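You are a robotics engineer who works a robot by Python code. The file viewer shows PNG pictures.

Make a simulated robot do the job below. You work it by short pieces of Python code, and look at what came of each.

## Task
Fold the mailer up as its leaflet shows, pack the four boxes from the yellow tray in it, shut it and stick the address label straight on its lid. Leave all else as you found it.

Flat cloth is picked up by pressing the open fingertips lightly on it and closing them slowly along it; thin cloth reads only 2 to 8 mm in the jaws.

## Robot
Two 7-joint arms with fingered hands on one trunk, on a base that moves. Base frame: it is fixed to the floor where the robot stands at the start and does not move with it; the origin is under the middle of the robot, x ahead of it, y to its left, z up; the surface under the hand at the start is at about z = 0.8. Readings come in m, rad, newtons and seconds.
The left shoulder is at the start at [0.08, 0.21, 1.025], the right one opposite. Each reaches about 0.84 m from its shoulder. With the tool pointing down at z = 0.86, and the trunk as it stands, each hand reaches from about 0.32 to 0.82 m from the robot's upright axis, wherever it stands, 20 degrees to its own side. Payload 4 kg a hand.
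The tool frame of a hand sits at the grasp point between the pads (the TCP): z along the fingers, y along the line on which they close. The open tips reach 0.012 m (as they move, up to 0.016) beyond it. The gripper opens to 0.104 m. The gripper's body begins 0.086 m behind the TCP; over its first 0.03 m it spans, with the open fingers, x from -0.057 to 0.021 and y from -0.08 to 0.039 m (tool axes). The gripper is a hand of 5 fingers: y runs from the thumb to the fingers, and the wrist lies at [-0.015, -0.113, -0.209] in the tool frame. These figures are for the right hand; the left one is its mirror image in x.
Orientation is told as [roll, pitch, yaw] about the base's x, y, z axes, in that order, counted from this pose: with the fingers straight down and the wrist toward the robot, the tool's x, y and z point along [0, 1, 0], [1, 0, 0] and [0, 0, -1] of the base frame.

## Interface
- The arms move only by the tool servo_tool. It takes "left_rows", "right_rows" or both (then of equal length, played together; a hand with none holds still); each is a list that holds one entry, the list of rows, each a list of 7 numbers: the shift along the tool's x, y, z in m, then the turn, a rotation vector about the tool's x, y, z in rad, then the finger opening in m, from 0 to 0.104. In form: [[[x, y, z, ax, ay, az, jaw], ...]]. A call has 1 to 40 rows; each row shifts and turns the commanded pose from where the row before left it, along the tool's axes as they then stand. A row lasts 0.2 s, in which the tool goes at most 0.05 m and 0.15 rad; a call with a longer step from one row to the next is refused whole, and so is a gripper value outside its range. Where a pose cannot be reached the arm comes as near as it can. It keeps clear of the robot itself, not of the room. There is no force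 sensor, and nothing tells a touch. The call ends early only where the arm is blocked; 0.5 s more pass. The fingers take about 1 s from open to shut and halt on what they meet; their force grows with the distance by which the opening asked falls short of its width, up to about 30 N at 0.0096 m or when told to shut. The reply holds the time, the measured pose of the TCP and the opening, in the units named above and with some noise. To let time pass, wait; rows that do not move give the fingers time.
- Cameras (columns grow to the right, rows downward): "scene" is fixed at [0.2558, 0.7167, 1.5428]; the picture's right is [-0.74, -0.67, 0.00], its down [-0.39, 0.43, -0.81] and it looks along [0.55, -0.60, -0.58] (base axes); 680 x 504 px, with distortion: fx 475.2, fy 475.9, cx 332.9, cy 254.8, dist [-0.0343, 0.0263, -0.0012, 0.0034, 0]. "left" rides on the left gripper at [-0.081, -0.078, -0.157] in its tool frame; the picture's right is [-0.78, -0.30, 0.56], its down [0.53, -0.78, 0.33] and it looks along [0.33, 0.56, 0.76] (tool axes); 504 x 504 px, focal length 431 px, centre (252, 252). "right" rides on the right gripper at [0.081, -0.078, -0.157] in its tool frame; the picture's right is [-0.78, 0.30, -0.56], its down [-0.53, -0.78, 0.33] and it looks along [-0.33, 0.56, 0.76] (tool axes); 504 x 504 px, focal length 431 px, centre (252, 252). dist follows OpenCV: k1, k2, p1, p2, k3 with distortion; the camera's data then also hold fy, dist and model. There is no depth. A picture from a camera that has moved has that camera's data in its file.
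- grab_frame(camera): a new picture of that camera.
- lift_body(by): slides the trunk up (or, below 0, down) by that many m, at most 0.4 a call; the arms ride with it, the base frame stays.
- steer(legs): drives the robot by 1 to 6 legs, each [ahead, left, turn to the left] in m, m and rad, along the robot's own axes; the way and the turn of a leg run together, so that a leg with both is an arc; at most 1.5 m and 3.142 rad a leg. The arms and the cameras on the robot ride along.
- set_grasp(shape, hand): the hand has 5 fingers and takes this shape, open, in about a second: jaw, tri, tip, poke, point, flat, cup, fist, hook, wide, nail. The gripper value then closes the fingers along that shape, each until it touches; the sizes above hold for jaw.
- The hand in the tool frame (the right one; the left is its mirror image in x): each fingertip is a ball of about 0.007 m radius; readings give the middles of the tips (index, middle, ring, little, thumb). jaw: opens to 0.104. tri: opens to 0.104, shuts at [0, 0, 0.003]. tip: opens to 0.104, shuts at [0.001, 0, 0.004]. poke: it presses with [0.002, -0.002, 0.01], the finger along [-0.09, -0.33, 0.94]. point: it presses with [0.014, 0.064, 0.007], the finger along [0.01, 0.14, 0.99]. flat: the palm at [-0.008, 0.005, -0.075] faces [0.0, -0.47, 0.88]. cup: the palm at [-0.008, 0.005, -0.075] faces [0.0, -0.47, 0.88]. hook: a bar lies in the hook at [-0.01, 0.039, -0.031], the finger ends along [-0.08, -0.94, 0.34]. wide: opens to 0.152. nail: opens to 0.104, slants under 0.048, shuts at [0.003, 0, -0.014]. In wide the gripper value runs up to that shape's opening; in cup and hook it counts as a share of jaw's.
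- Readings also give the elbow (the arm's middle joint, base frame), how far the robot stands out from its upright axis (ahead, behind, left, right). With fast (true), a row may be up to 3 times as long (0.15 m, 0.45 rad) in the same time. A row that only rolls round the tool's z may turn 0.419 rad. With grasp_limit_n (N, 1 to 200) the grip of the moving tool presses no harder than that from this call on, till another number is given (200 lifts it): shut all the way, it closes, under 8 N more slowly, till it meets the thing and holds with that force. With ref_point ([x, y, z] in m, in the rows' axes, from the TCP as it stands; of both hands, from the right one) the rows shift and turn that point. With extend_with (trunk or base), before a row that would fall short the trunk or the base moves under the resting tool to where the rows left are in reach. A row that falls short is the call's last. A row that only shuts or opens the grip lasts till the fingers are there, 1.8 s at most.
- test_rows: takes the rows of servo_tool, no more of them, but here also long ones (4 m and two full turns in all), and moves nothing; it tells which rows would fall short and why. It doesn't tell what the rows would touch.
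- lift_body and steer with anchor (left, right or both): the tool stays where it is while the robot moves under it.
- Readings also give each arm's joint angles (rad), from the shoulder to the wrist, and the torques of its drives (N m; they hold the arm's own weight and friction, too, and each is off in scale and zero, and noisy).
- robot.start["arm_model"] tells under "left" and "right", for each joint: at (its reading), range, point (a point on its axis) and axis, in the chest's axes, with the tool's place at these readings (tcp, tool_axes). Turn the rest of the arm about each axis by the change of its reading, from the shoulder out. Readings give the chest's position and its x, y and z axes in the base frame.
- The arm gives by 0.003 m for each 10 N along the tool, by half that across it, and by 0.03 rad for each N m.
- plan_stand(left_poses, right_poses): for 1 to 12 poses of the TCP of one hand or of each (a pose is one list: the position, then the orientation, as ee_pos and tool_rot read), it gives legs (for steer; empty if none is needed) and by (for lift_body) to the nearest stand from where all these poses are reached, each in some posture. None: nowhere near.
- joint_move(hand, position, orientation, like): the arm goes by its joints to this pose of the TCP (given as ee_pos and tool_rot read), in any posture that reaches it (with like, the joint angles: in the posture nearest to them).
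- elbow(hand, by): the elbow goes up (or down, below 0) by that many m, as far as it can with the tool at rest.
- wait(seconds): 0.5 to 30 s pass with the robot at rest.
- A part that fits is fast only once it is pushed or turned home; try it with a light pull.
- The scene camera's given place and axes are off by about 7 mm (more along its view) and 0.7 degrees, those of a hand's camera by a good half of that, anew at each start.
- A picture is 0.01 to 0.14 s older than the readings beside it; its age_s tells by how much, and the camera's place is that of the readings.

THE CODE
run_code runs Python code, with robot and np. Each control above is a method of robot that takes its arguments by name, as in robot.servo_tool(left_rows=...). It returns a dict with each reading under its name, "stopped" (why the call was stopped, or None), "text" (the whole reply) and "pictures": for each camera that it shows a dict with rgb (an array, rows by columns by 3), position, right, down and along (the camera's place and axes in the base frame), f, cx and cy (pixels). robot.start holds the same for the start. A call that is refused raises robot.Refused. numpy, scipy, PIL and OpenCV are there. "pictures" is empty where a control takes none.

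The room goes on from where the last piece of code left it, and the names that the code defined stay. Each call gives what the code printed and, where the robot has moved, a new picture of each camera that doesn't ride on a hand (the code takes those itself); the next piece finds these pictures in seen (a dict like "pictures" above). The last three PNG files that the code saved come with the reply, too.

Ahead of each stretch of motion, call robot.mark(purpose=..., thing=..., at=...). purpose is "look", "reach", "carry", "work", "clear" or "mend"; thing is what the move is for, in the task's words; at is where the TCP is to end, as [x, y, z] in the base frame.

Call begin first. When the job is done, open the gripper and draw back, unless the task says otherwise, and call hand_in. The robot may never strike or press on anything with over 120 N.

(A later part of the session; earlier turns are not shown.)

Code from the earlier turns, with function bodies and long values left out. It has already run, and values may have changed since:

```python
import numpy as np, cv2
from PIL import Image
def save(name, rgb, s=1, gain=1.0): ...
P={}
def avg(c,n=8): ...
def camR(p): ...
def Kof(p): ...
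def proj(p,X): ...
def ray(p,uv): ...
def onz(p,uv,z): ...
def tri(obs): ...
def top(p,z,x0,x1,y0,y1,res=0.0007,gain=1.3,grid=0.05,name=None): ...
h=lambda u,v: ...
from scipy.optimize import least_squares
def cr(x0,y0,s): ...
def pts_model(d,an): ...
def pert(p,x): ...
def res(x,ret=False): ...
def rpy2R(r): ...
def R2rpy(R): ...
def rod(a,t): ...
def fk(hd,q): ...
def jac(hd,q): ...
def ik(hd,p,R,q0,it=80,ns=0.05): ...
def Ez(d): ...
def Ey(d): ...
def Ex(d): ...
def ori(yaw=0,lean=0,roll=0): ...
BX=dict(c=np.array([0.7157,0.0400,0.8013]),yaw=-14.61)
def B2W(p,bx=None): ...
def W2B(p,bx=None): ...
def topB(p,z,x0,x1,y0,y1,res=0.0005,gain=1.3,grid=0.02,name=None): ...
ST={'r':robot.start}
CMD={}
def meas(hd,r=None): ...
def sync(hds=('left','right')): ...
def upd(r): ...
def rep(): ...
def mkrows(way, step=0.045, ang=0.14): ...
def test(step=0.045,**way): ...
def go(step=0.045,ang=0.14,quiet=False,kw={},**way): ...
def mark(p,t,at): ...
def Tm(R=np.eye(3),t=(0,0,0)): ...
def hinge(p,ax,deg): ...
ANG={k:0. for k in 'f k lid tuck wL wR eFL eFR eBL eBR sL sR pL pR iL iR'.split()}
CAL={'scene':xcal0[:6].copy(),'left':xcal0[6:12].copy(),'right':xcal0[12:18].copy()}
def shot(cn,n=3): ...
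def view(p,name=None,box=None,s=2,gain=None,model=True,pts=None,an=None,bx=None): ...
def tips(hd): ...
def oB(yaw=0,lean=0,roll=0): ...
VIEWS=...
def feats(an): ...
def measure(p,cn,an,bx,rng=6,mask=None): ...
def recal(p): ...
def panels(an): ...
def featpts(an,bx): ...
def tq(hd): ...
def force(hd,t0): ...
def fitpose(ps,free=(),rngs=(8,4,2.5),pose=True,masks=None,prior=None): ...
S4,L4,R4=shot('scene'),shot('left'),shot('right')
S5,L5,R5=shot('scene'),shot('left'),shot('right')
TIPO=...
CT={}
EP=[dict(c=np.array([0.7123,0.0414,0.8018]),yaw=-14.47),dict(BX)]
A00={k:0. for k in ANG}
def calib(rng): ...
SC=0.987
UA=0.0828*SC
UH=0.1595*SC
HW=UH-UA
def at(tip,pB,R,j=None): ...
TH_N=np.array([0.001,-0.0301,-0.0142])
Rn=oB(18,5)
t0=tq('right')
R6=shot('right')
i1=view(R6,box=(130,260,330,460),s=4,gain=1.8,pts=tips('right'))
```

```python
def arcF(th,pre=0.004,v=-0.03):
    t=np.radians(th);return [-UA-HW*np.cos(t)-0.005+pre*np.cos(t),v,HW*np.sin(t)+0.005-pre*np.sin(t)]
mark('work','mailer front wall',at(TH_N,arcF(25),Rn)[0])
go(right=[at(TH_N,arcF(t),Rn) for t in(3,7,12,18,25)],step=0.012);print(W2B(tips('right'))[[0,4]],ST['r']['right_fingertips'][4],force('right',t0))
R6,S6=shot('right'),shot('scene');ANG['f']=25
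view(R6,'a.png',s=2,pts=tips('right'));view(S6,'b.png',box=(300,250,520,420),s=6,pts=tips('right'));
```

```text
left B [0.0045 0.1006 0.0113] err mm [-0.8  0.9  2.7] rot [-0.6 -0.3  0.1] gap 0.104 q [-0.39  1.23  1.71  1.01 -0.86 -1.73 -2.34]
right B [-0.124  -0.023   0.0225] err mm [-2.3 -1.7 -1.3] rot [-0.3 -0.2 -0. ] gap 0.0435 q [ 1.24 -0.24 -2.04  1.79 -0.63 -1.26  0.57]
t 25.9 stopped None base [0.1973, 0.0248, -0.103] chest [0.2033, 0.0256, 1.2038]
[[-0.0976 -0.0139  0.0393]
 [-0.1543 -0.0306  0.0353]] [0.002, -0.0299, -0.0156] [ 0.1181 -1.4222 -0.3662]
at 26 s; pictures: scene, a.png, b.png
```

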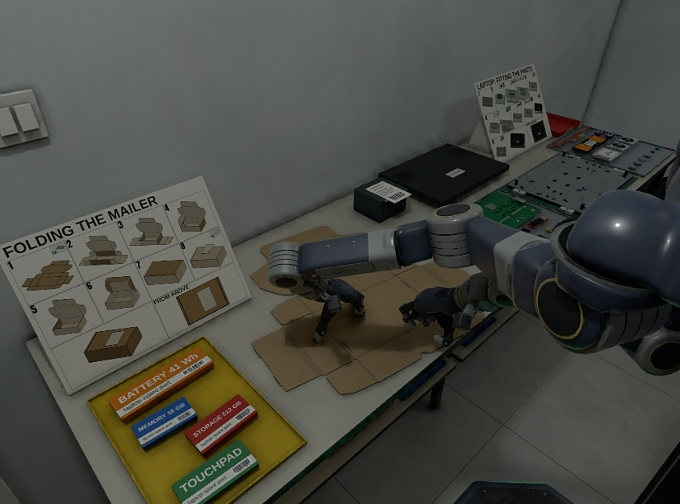

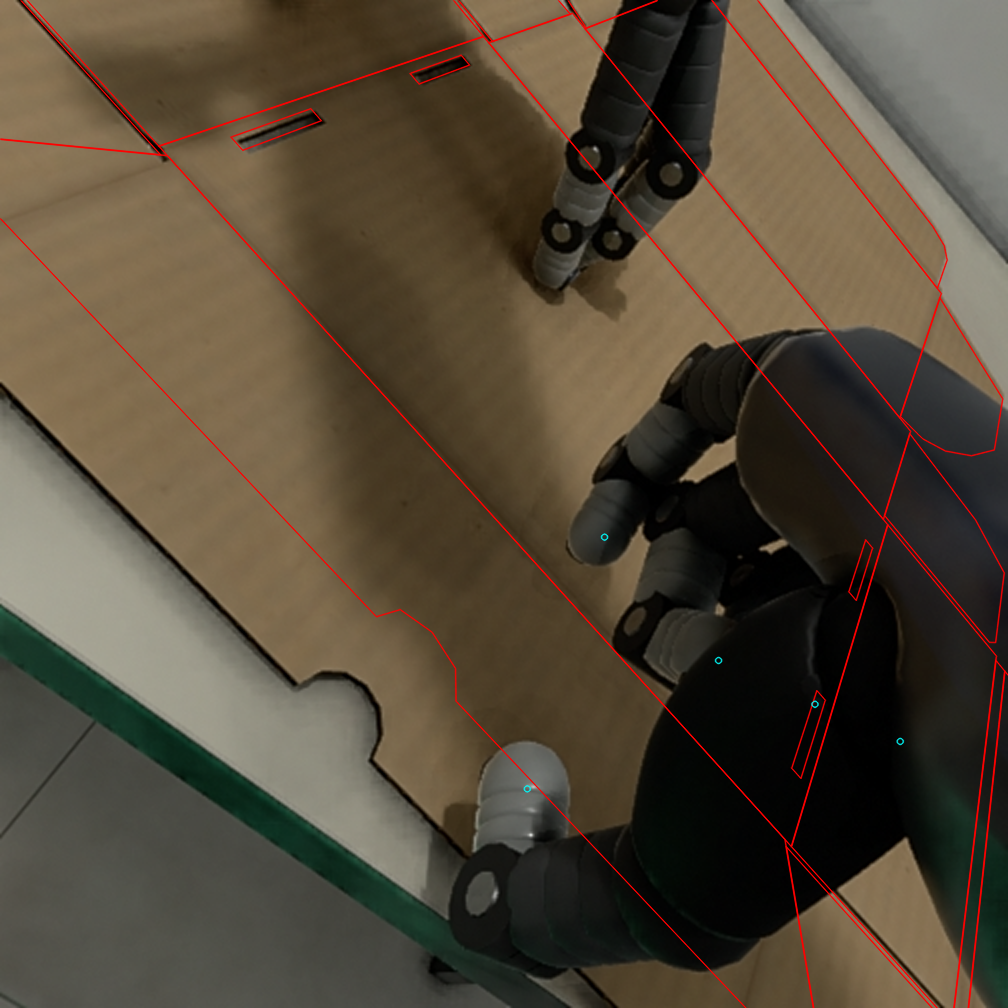

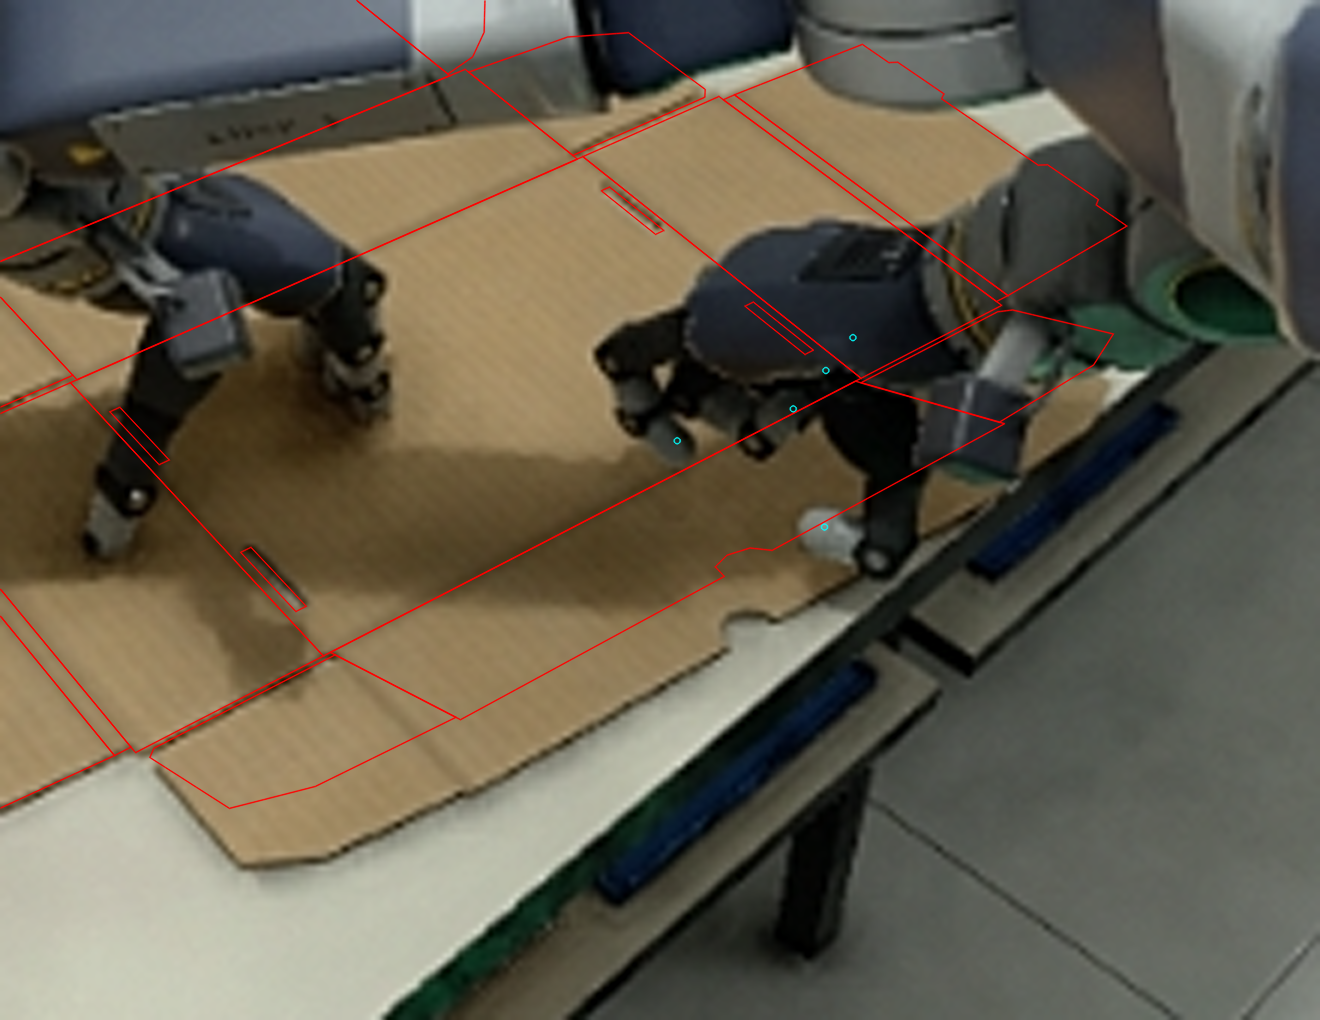

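```python
ANG['f']=0;L6=shot('left')
fitpose([S6,R6,L6],free=('f','eFL','eFR'))
view(R6,'a.png',s=2,pts=tips('right'));view(S6,'b.png',box=(300,250,520,420),s=6,model=True);
```

```text
fit [284, 212, 124] {'c': array([0.7145, 0.0396, 0.8022]), 'yaw': np.float64(-14.255086048847401)} {'f': 1.3, 'eFL': -0.3, 'eFR': -7.4} rms 0.69
at 26 s; pictures: a.png, b.png
```

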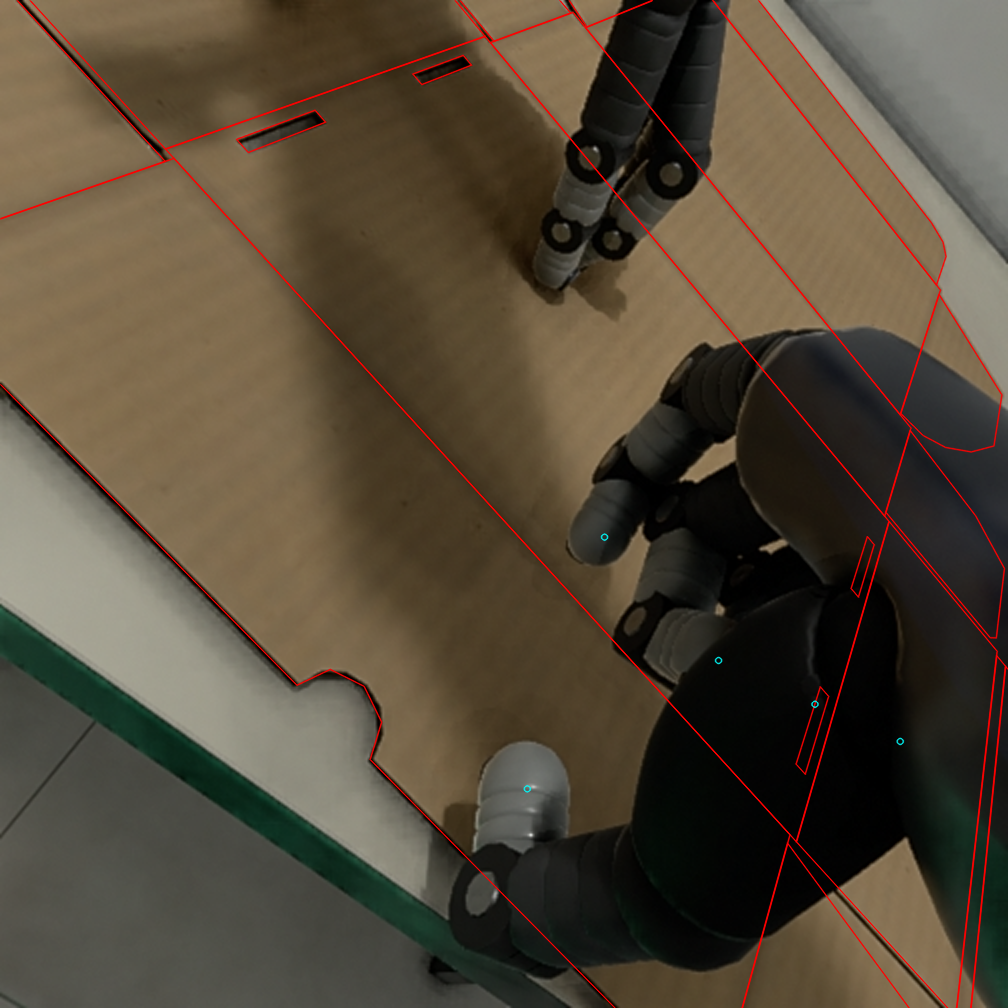

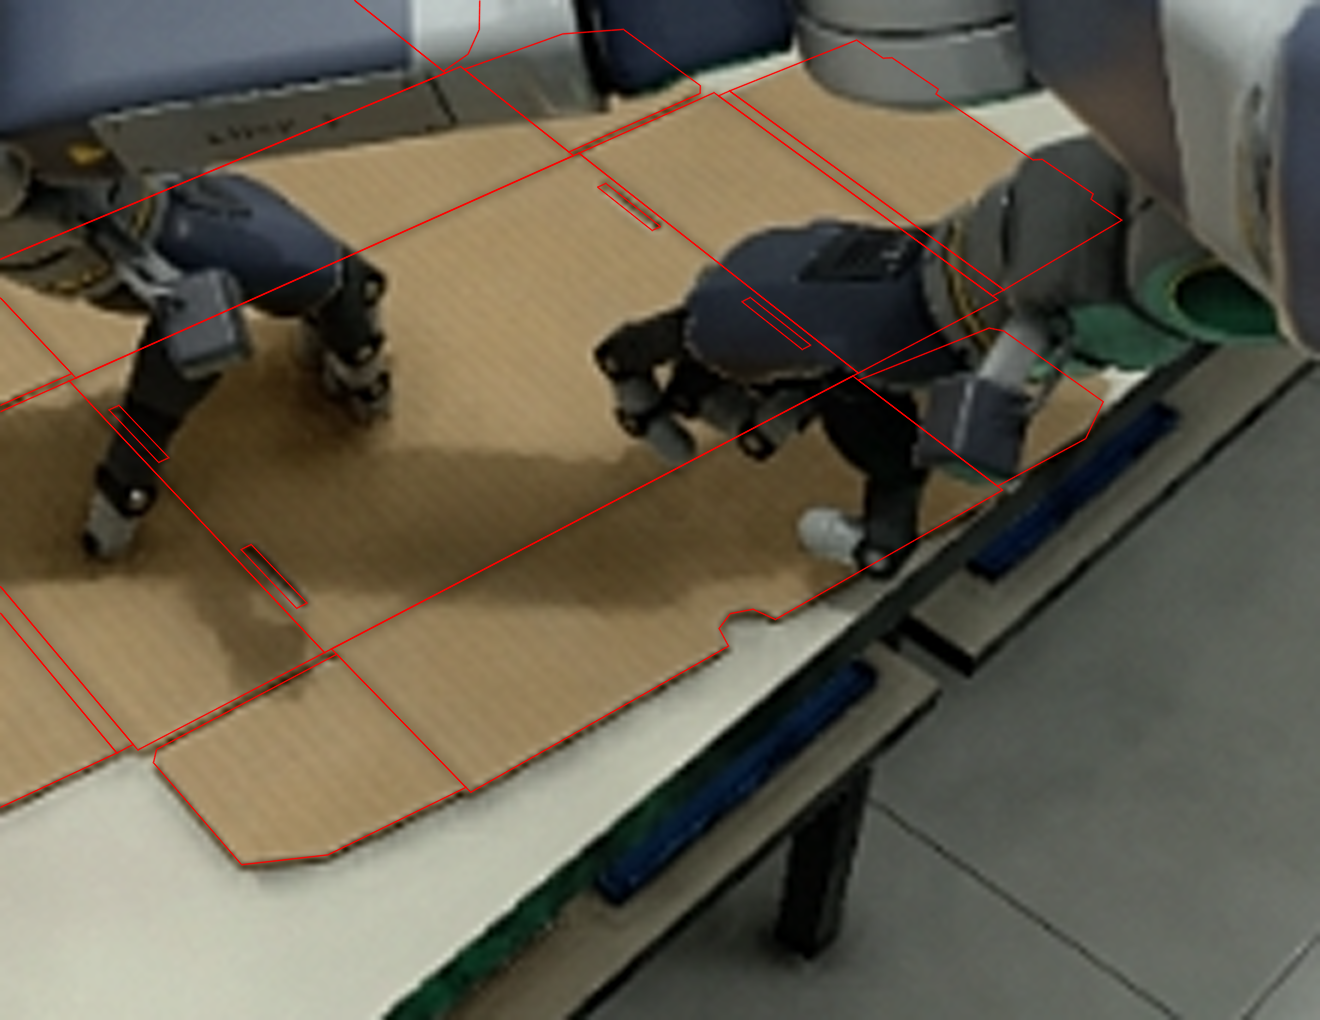

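```python
ANG['eFR']=0;ANG['eFL']=0
mark('mend','mailer front wall',at(TH_N,arcF(15),Rn)[0])
Rn=oB(12,5)
go(right=[at(TH_N,[-0.168,-0.025,0.016],Rn),at(TH_N,[-0.167,-0.025,0.004],Rn),at(TH_N,[-0.155,-0.025,0.004],Rn)],left=[(B2W([0.004,0.10,0.0065]),oB(-85,1.5),None),None,None],step=[0.02,0.006,0.004])
print(W2B(tips('right'))[[0,4]],ST['r']['right_fingertips'][4],force('right',t0))
R7=shot('right');i1=view(R7,box=(130,260,330,460),s=3.5,gain=1.8,model=False)
go(right=[at(TH_N,arcF(t,0.007,-0.025),Rn) for t in(3,6,9,12,15)],step=0.012);print(W2B(tips('right'))[[0,4]],ST['r']['right_fingertips'][4],force('right',t0))
R7,S7=shot('right'),shot('scene');i2=view(R7,box=(130,260,330,460),s=3.5,gain=1.8,model=False)
Image.fromarray(np.hstack([i1,i2])).save('a.png');view(S7,'b.png',box=(300,250,520,420),s=6);
```

```text
left B [0.0028 0.102  0.0111] err mm [-1.2  2.   4.6] rot [-0.2 -0.3  0.1] gap 0.0988 q [-0.38  1.23  1.72  1.   -0.86 -1.74 -2.35]
right B [-0.1304 -0.0209 -0.0067] err mm [-6.1 -1.4  0.8] rot [-0.2  0.1  0.1] gap 0.0448 q [ 1.19 -0.24 -2.    1.7  -0.7  -1.24  0.74]
t 28.0 stopped None base [0.1973, 0.0248, -0.103] chest [0.2012, 0.0255, 1.202]
[[-0.1031 -0.0146  0.0099]
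 [-0.1618 -0.0259  0.0055]] [0.0017, -0.0306, -0.0149] [-6.3563 -4.2397  7.4022]
left B [0.0048 0.1033 0.0113] err mm [0.8 3.3 4.8] rot [-0.1 -0.5  0.3] gap 0.0963 q [-0.38  1.23  1.71  1.   -0.86 -1.74 -2.35]
right B [-0.1255 -0.0217  0.0081] err mm [-3.2 -2.3 -3.2] rot [-0.3  0.1 -0. ] gap 0.0436 q [ 1.21 -0.27 -2.    1.73 -0.72 -1.26  0.69]
t 29.5 stopped None base [0.1974, 0.0248, -0.103] chest [0.2034, 0.0265, 1.2036]
[[-0.0983 -0.0155  0.0248]
 [-0.1557 -0.0269  0.0198]] [0.0012, -0.0294, -0.0143] [-3.0165 -3.8259 -3.1047]
at 30 s; pictures: scene, a.png, b.png
```

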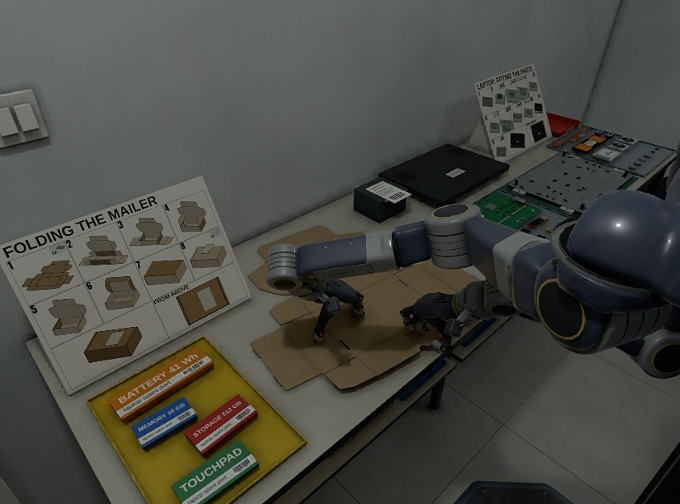

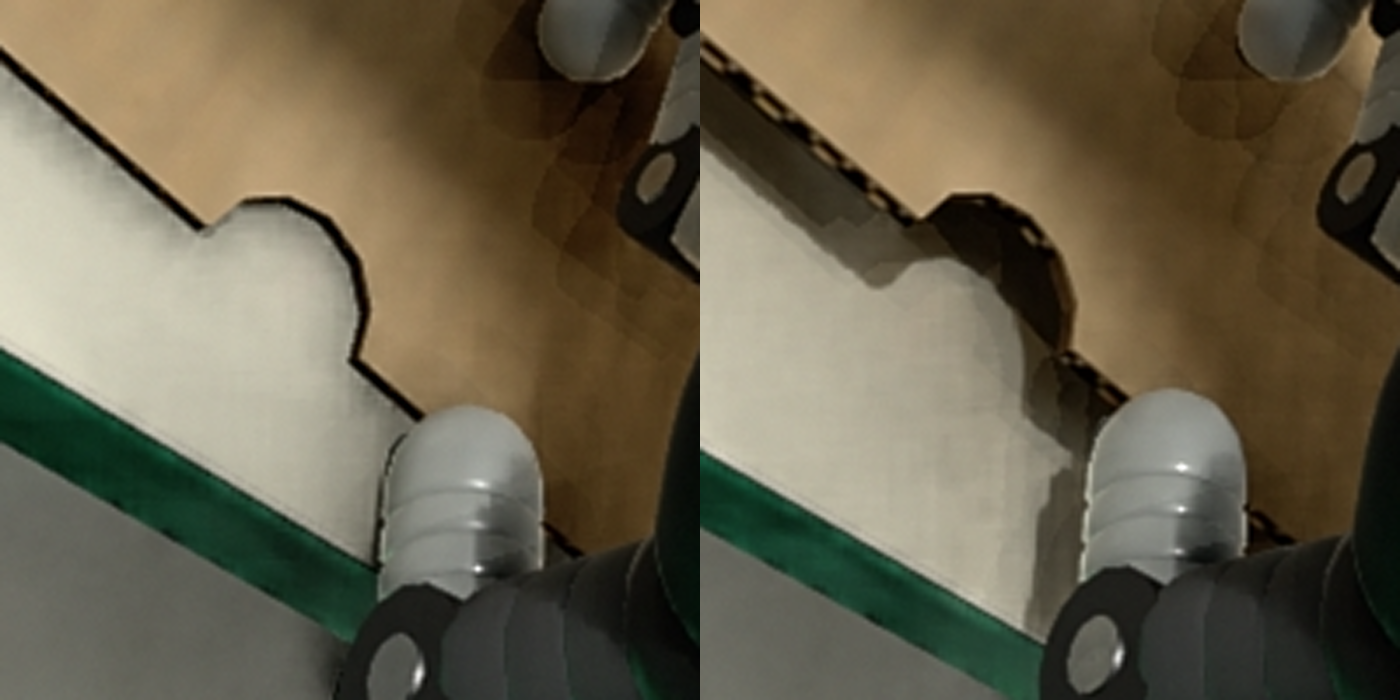

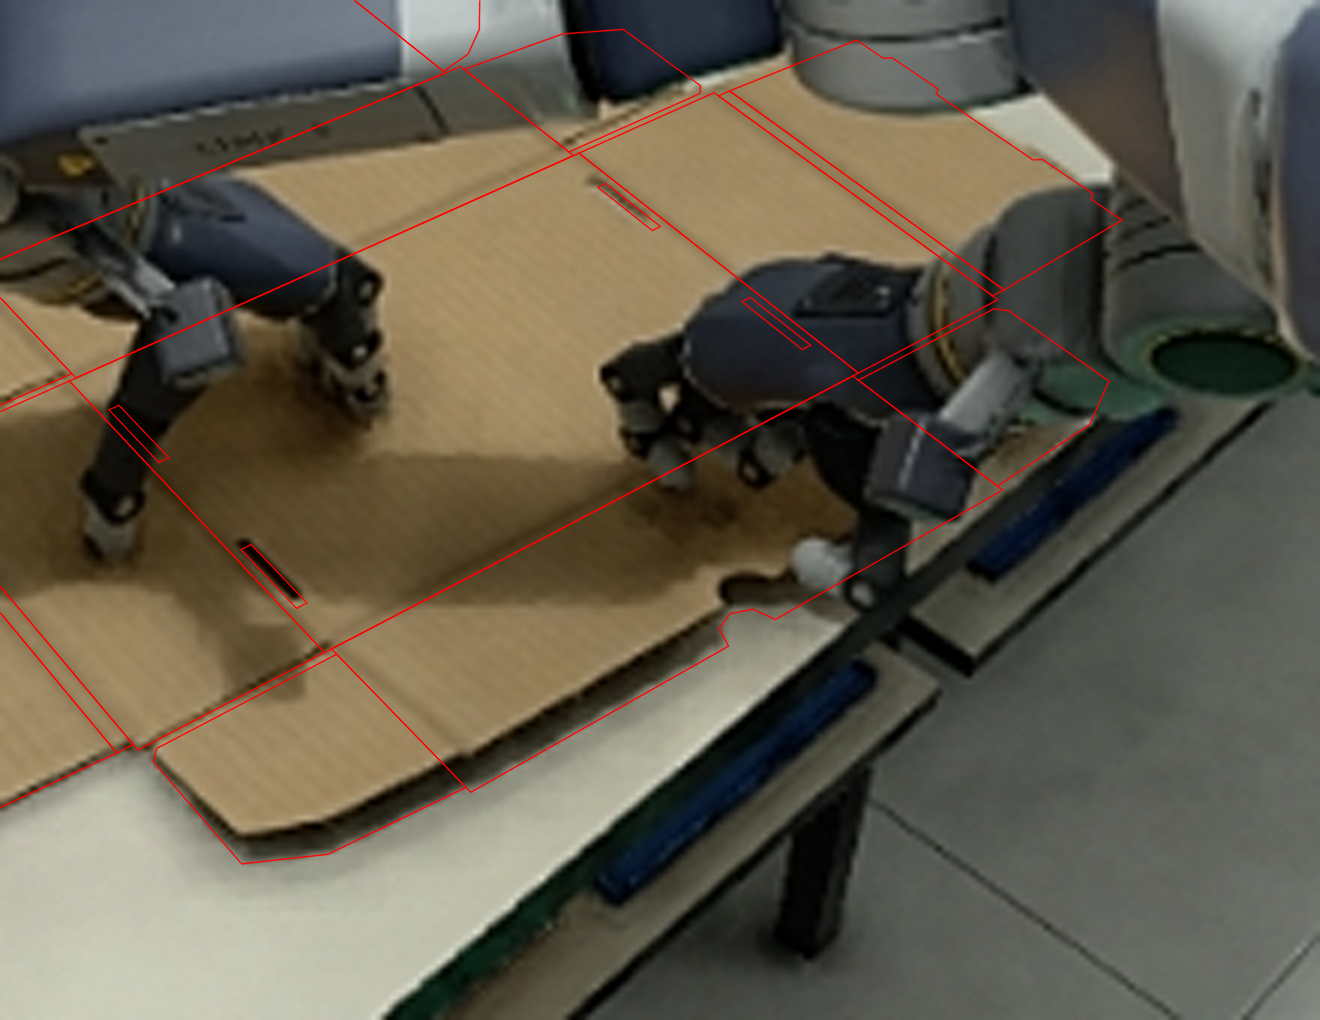

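```python
ANG['f']=10;L7=shot('left')
fitpose([S7,R7,L7],free=('f',),rngs=(10,6,4,2.5))
print(W2B(tips('right'))[4],W2B(CMD['right'][0]+CMD['right'][1]@TH_N),arcF(ANG['f'],0))
v0=W2B(CMD['right'][0]+CMD['right'][1]@TH_N)[1]
mark('work','mailer front wall',at(TH_N,arcF(60),Rn)[0])
go(right=[at(TH_N,arcF(t,0.0055+0.002*(t-15)/45,v0),Rn) for t in range(20,61,5)],step=0.012);print(W2B(tips('right'))[[0,4]],ST['r']['right_fingertips'][4],force('right',t0))
R8,S8=shot('right'),shot('scene');ANG['f']=56
view(R8,'a.png',s=2,pts=tips('right'));view(S8,'b.png',box=(300,250,520,420),s=6);
```

```text
fit [264, 149, 125] {'c': array([0.7188, 0.0385, 0.8022]), 'yaw': np.float64(-13.319849395587037)} {'f': 12.1} rms 0.75
[-0.1605 -0.0243  0.0198] [-0.1579 -0.0225  0.0228] [np.float64(-0.1607416660945174), -0.03, np.float64(0.02088253632256688)]
left B [0.0014 0.1    0.0114] err mm [0.2 0.  4.9] rot [-0.2 -0.4  0.1] gap 0.094 q [-0.38  1.23  1.71  1.   -0.86 -1.74 -2.35]
right B [-0.1034 -0.0199  0.0434] err mm [-13.4  -2.4  -9.1] rot [-0.1 -0.3  0.1] gap 0.0436 q [ 1.36 -0.4  -2.04  1.76 -0.73 -1.27  0.5 ]
t 34.3 stopped None base [0.1974, 0.0248, -0.103] chest [0.2035, 0.0263, 1.2038]
[[-0.0762 -0.0141  0.0602]
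 [-0.1337 -0.0246  0.0549]] [0.0012, -0.0294, -0.0143] [-7.1257 -8.443  -2.898 ]
at 35 s; pictures: scene, a.png, b.png
```

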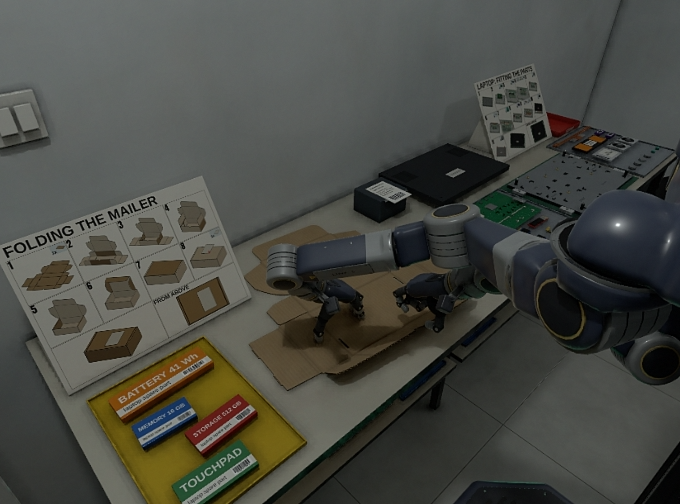

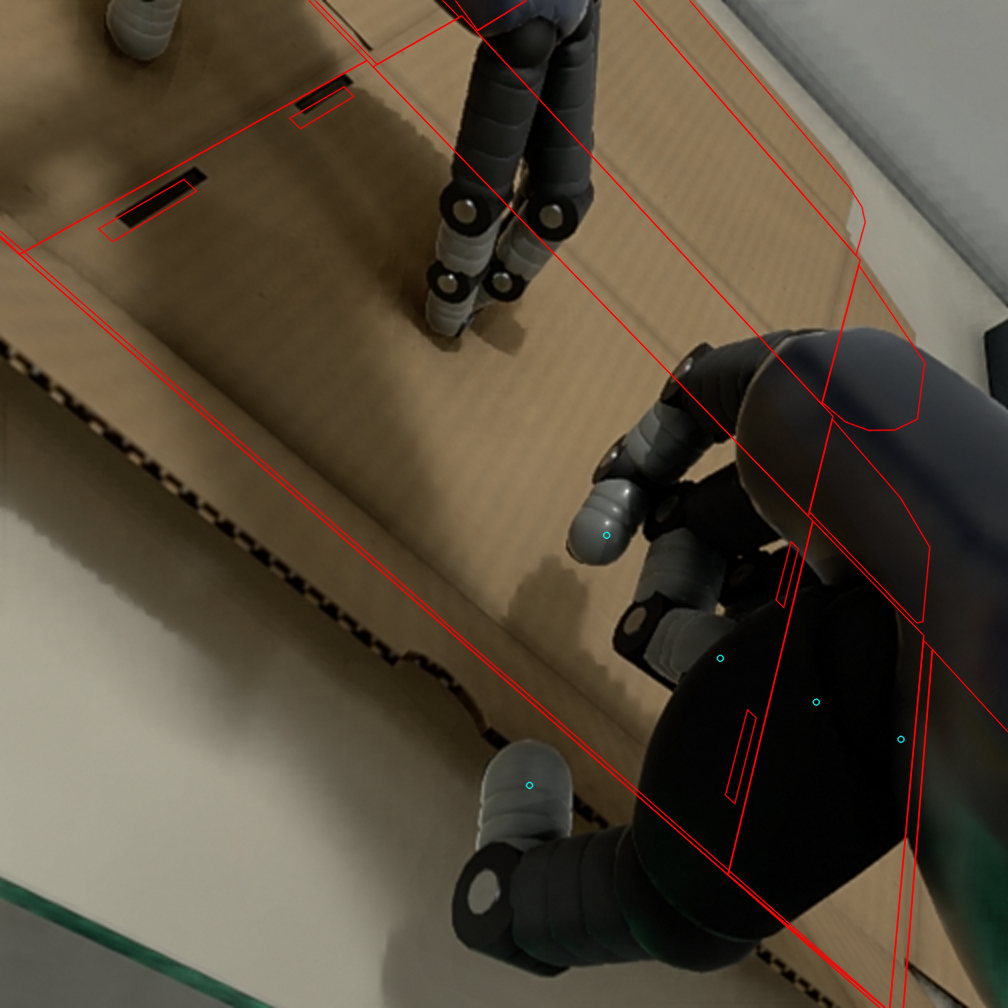

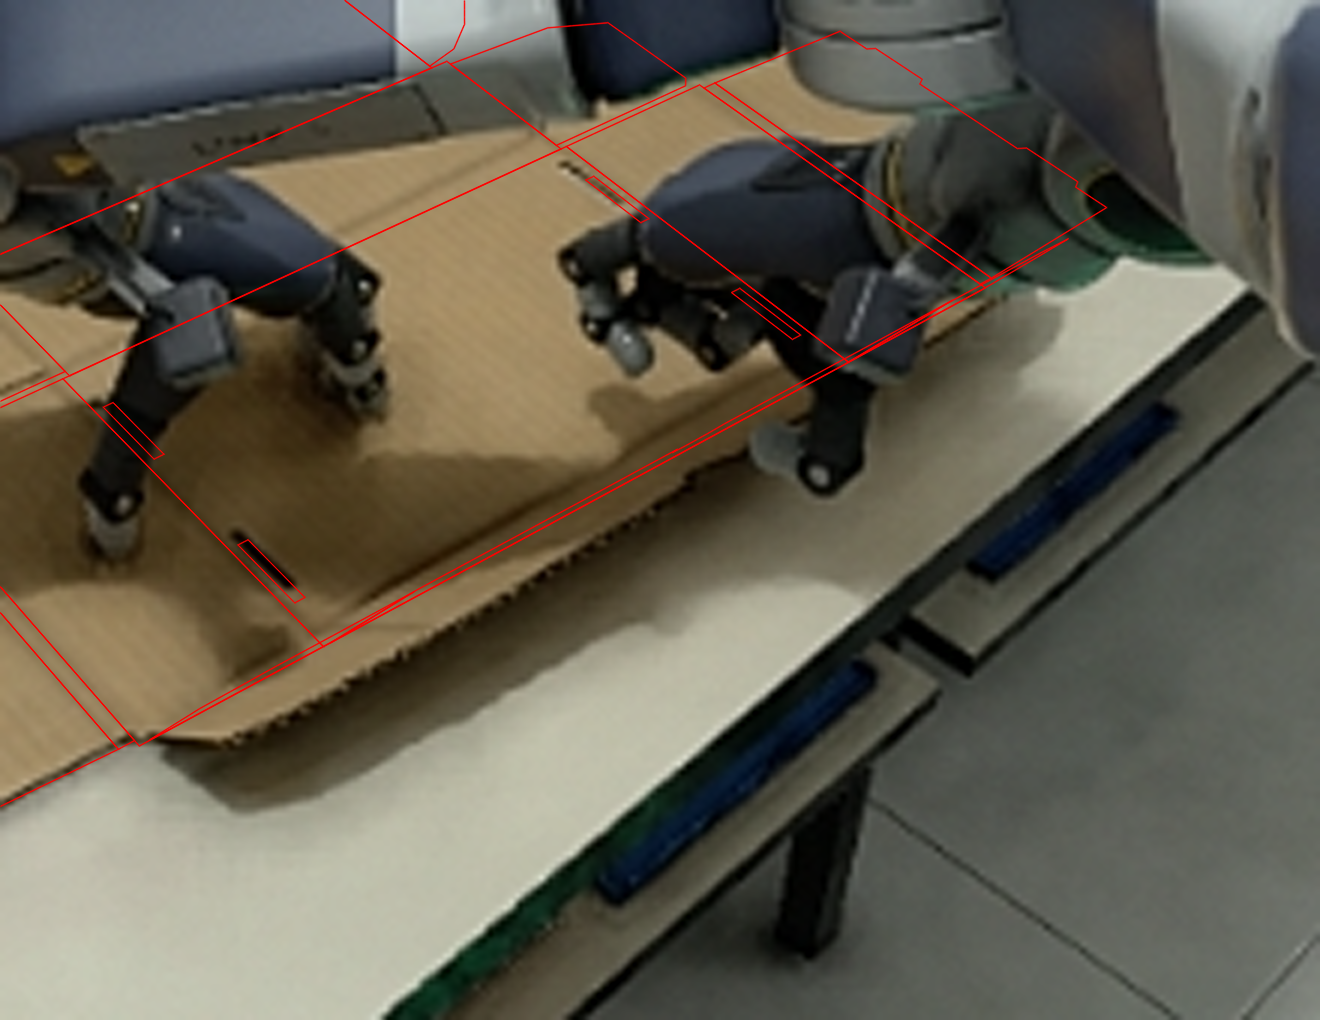

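```python
print(ST['r']['text'])
L8=shot('left');BX['c'][:2]+=[0.006,-0.001];BX['yaw']+=2;ANG['f']=40
fitpose([S8,R8,L8],free=('f',),rngs=(14,8,5,3))
print(W2B(tips('right'))[4])
view(R8,'a.png',s=2,pts=tips('right'));view(S8,'b.png',box=(220,210,520,420),s=4.5);view(L8,'c.png',s=2);
```

```text
clock: 34.3
left_ee_pos: [0.7432, 0.1355, 0.8136]
left_tool_rot: [0.008, -0.028, -1.73]
left_finger_gap: 0.094
left_shape: jaw
left_fingertips: [[-0.006, 0.0577, 0.0032], [0.0114, 0.0589, 0.004], [0.0285, 0.0594, 0.0002], [0.0432, 0.0569, -0.0193], [-0.0006, -0.0572, 0.0014]]
left_joint angles: [-0.377, 1.227, 1.714, 1.0, -0.857, -1.737, -2.347]
left_joint torques: [0.43, 8.0, -2.18, 0.95, -0.25, -0.49, 0.0]
left_elbow: [0.5427, 0.0789, 1.1053]
right_ee_pos: [0.6136, 0.043, 0.8456]
right_tool_rot: [-0.002, -0.092, -0.038]
right_finger_gap: 0.0436
right_shape: nail
right_fingertips: [[0.0004, 0.0293, -0.0142], [-0.009, -0.0043, -0.0469], [-0.0244, -0.0065, -0.0553], [-0.0374, -0.0082, -0.0626], [0.0012, -0.0294, -0.0143]]
right_joint angles: [1.365, -0.398, -2.039, 1.756, -0.731, -1.269, 0.503]
right_joint torques: [1.37, -7.32, -2.46, 6.82, -0.54, 1.88, 0.22]
right_elbow: [0.2298, -0.0835, 0.925]
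right hand out of reach, approached as far as the arm can: row 8 (row 8: the arm would meet the other arm; short by 0.006 m and 0.0 rad)
right joints allow a turn about the tool's z of: [0.0, -1.571]
trunk travel left (down, up): [-0.579, 0.261]
robot x, y, heading: [0.1974, 0.0248, -0.103]
stands out: [0.6, 0.27, 0.344, 0.289]
chest position: [0.2035, 0.0263, 1.2038]
chest axes: [[0.9949, -0.1009, -0.0014], [0.1009, 0.9949, 0.0], [0.0014, -0.0001, 1.0]]
fit [252, 154, 128] {'c': array([0.7288, 0.0369, 0.8022]), 'yaw': np.float64(-11.137313713646266)} {'f': 40.2} rms 0.8
[-0.1446 -0.0198  0.0549]
at 37 s; pictures: a.png, b.png, c.png
```

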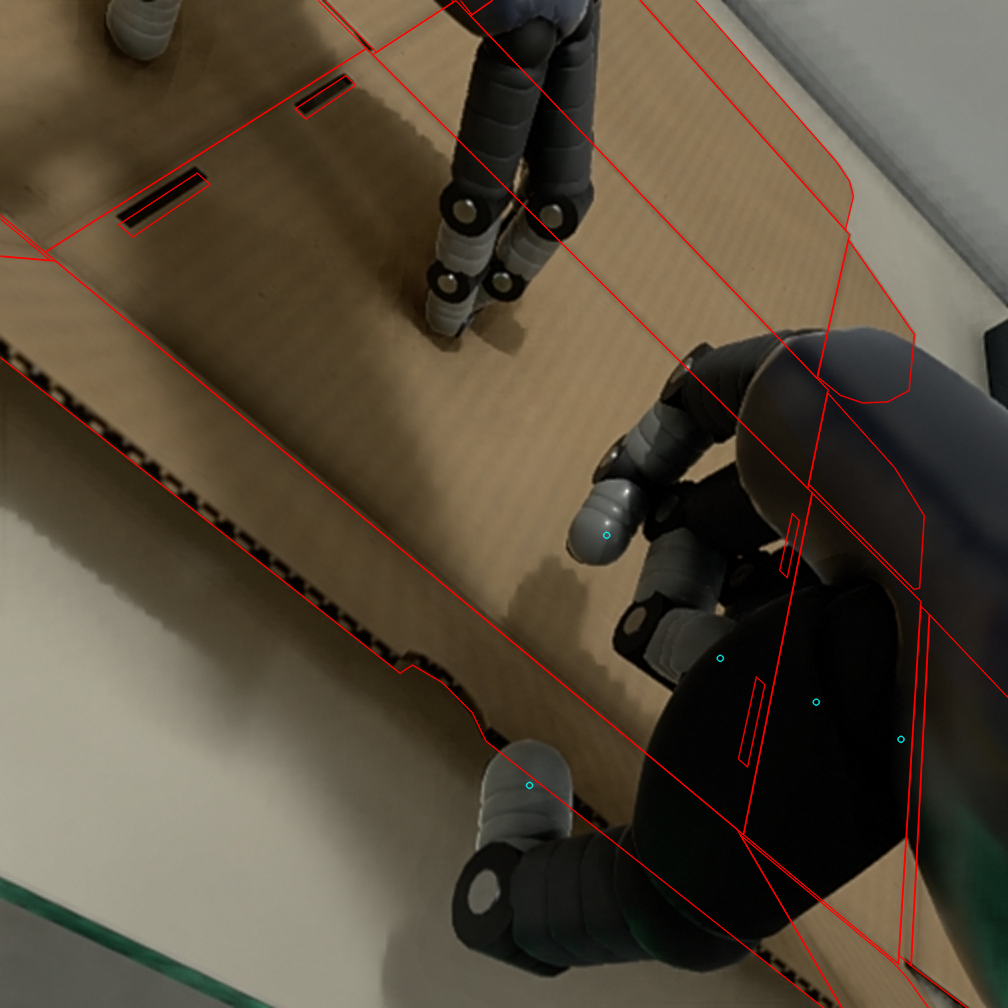

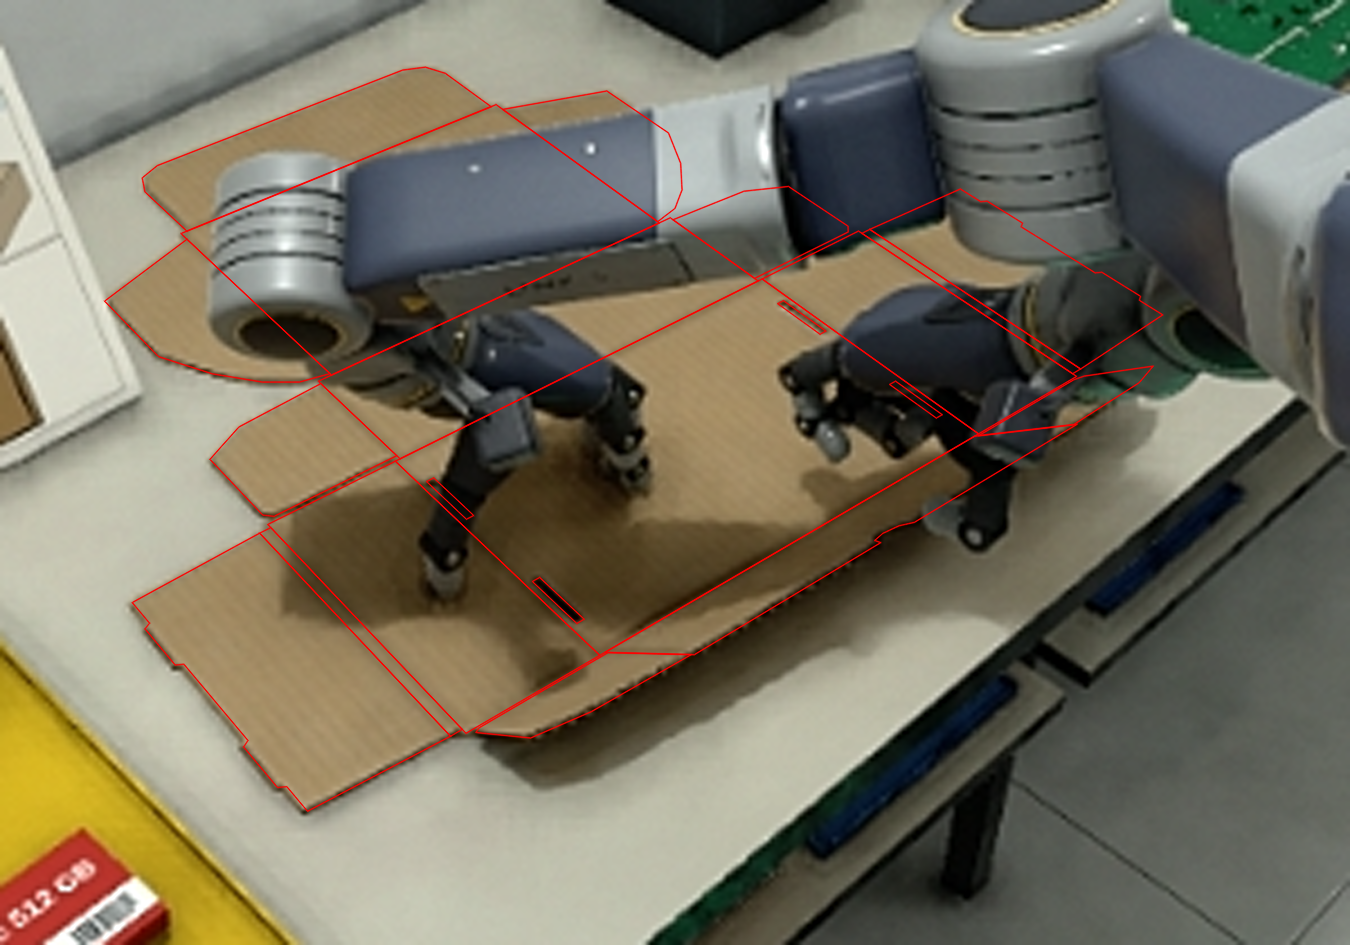

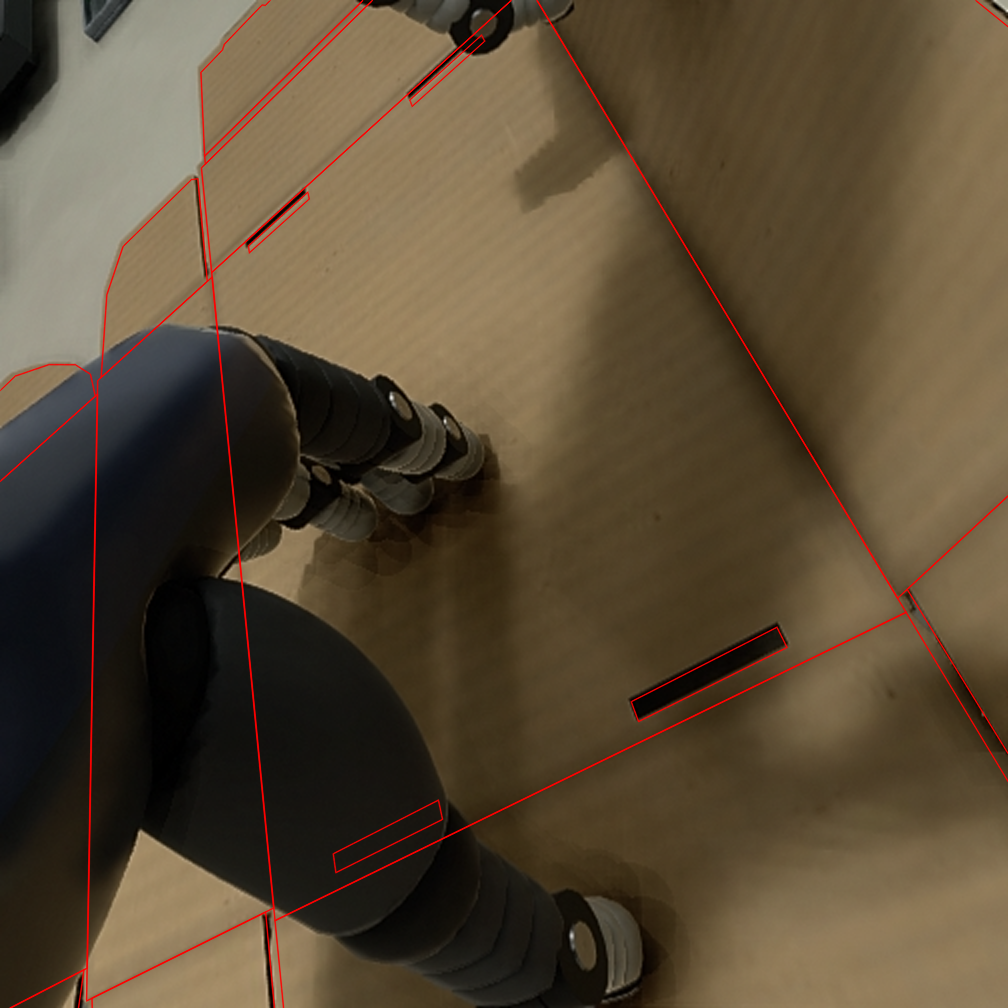

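```python
def test(step=0.045,ang=0.14,verbose=False,**way):
    rows,poses=mkrows(way,step,ang);n=len(next(iter(rows.values())))
    if n>40: rows,poses=mkrows(way,0.5,0.6)
    r=robot.test_rows(**{hd+'_rows':[rows[hd]] for hd in rows});ok=r['text'].startswith('every row is in reach')
    if verbose or not ok: print(n,'rows:','\n'.join(l for l in r['text'].split('\n') if 'fingertips' not in l)[:900])
    return ok
def go(step=0.045,ang=0.14,quiet=False,kw={},check=True,**way):
    if check and not test(step,ang,**way): raise RuntimeError('test failed')
    rows,poses=mkrows(way,step,ang);n=len(next(iter(rows.values())))
    for s in range(0,n,40):
        r=upd(robot.servo_tool(**{hd+'_rows':[rows[hd][s:s+40]] for hd in rows},**kw))
        for hd in rows: CMD[hd]=poses[hd][min(s+40,n)-1]
        odd=[l for l in r['text'].split('\n') if 'reach' in l or 'block' in l or 'short' in l]
        if r['stopped'] or odd:
            print('PROBLEM',r['stopped'],odd);rep();sync(list(rows));raise RuntimeError('stopped')
    if not quiet: rep()
    return r
sync(['right'])
Rn=oB(32,5)
w=[at(TH_N,[-0.156,-0.028,0.058],oB(14,5)),at(TH_N,[-0.176,-0.07,0.03],Rn)]
mark('reach','mailer front wall',w[-1][0])
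go(right=w,step=0.02);print(ST['r']['right_elbow'])
R8,S8,L8=shot('right'),shot('scene'),shot('left');ANG['f']=25
view(R8,'a.png',s=2,pts=tips('right'));view(S8,'b.png',box=(220,210,520,420),s=4.5);
```

```text
left B [-0.0057  0.1028  0.0107] err mm [-0.6  3.3  4.2] rot [ 0.  -0.4  0.1] gap 0.0941 q [-0.38  1.23  1.71  1.   -0.86 -1.74 -2.35]
right B [-0.1502 -0.055   0.0193] err mm [-1.2 -0.7  0.8] rot [-0.1  0.4  0.1] gap 0.0436 q [ 1.2   0.15 -2.03  1.96 -0.15 -1.22  0.42]
t 38.8 stopped None base [0.1974, 0.0248, -0.103] chest [0.2037, 0.0265, 1.2036]
[0.2543, -0.2466, 0.9094]
at 40 s; pictures: scene, a.png, b.png
```

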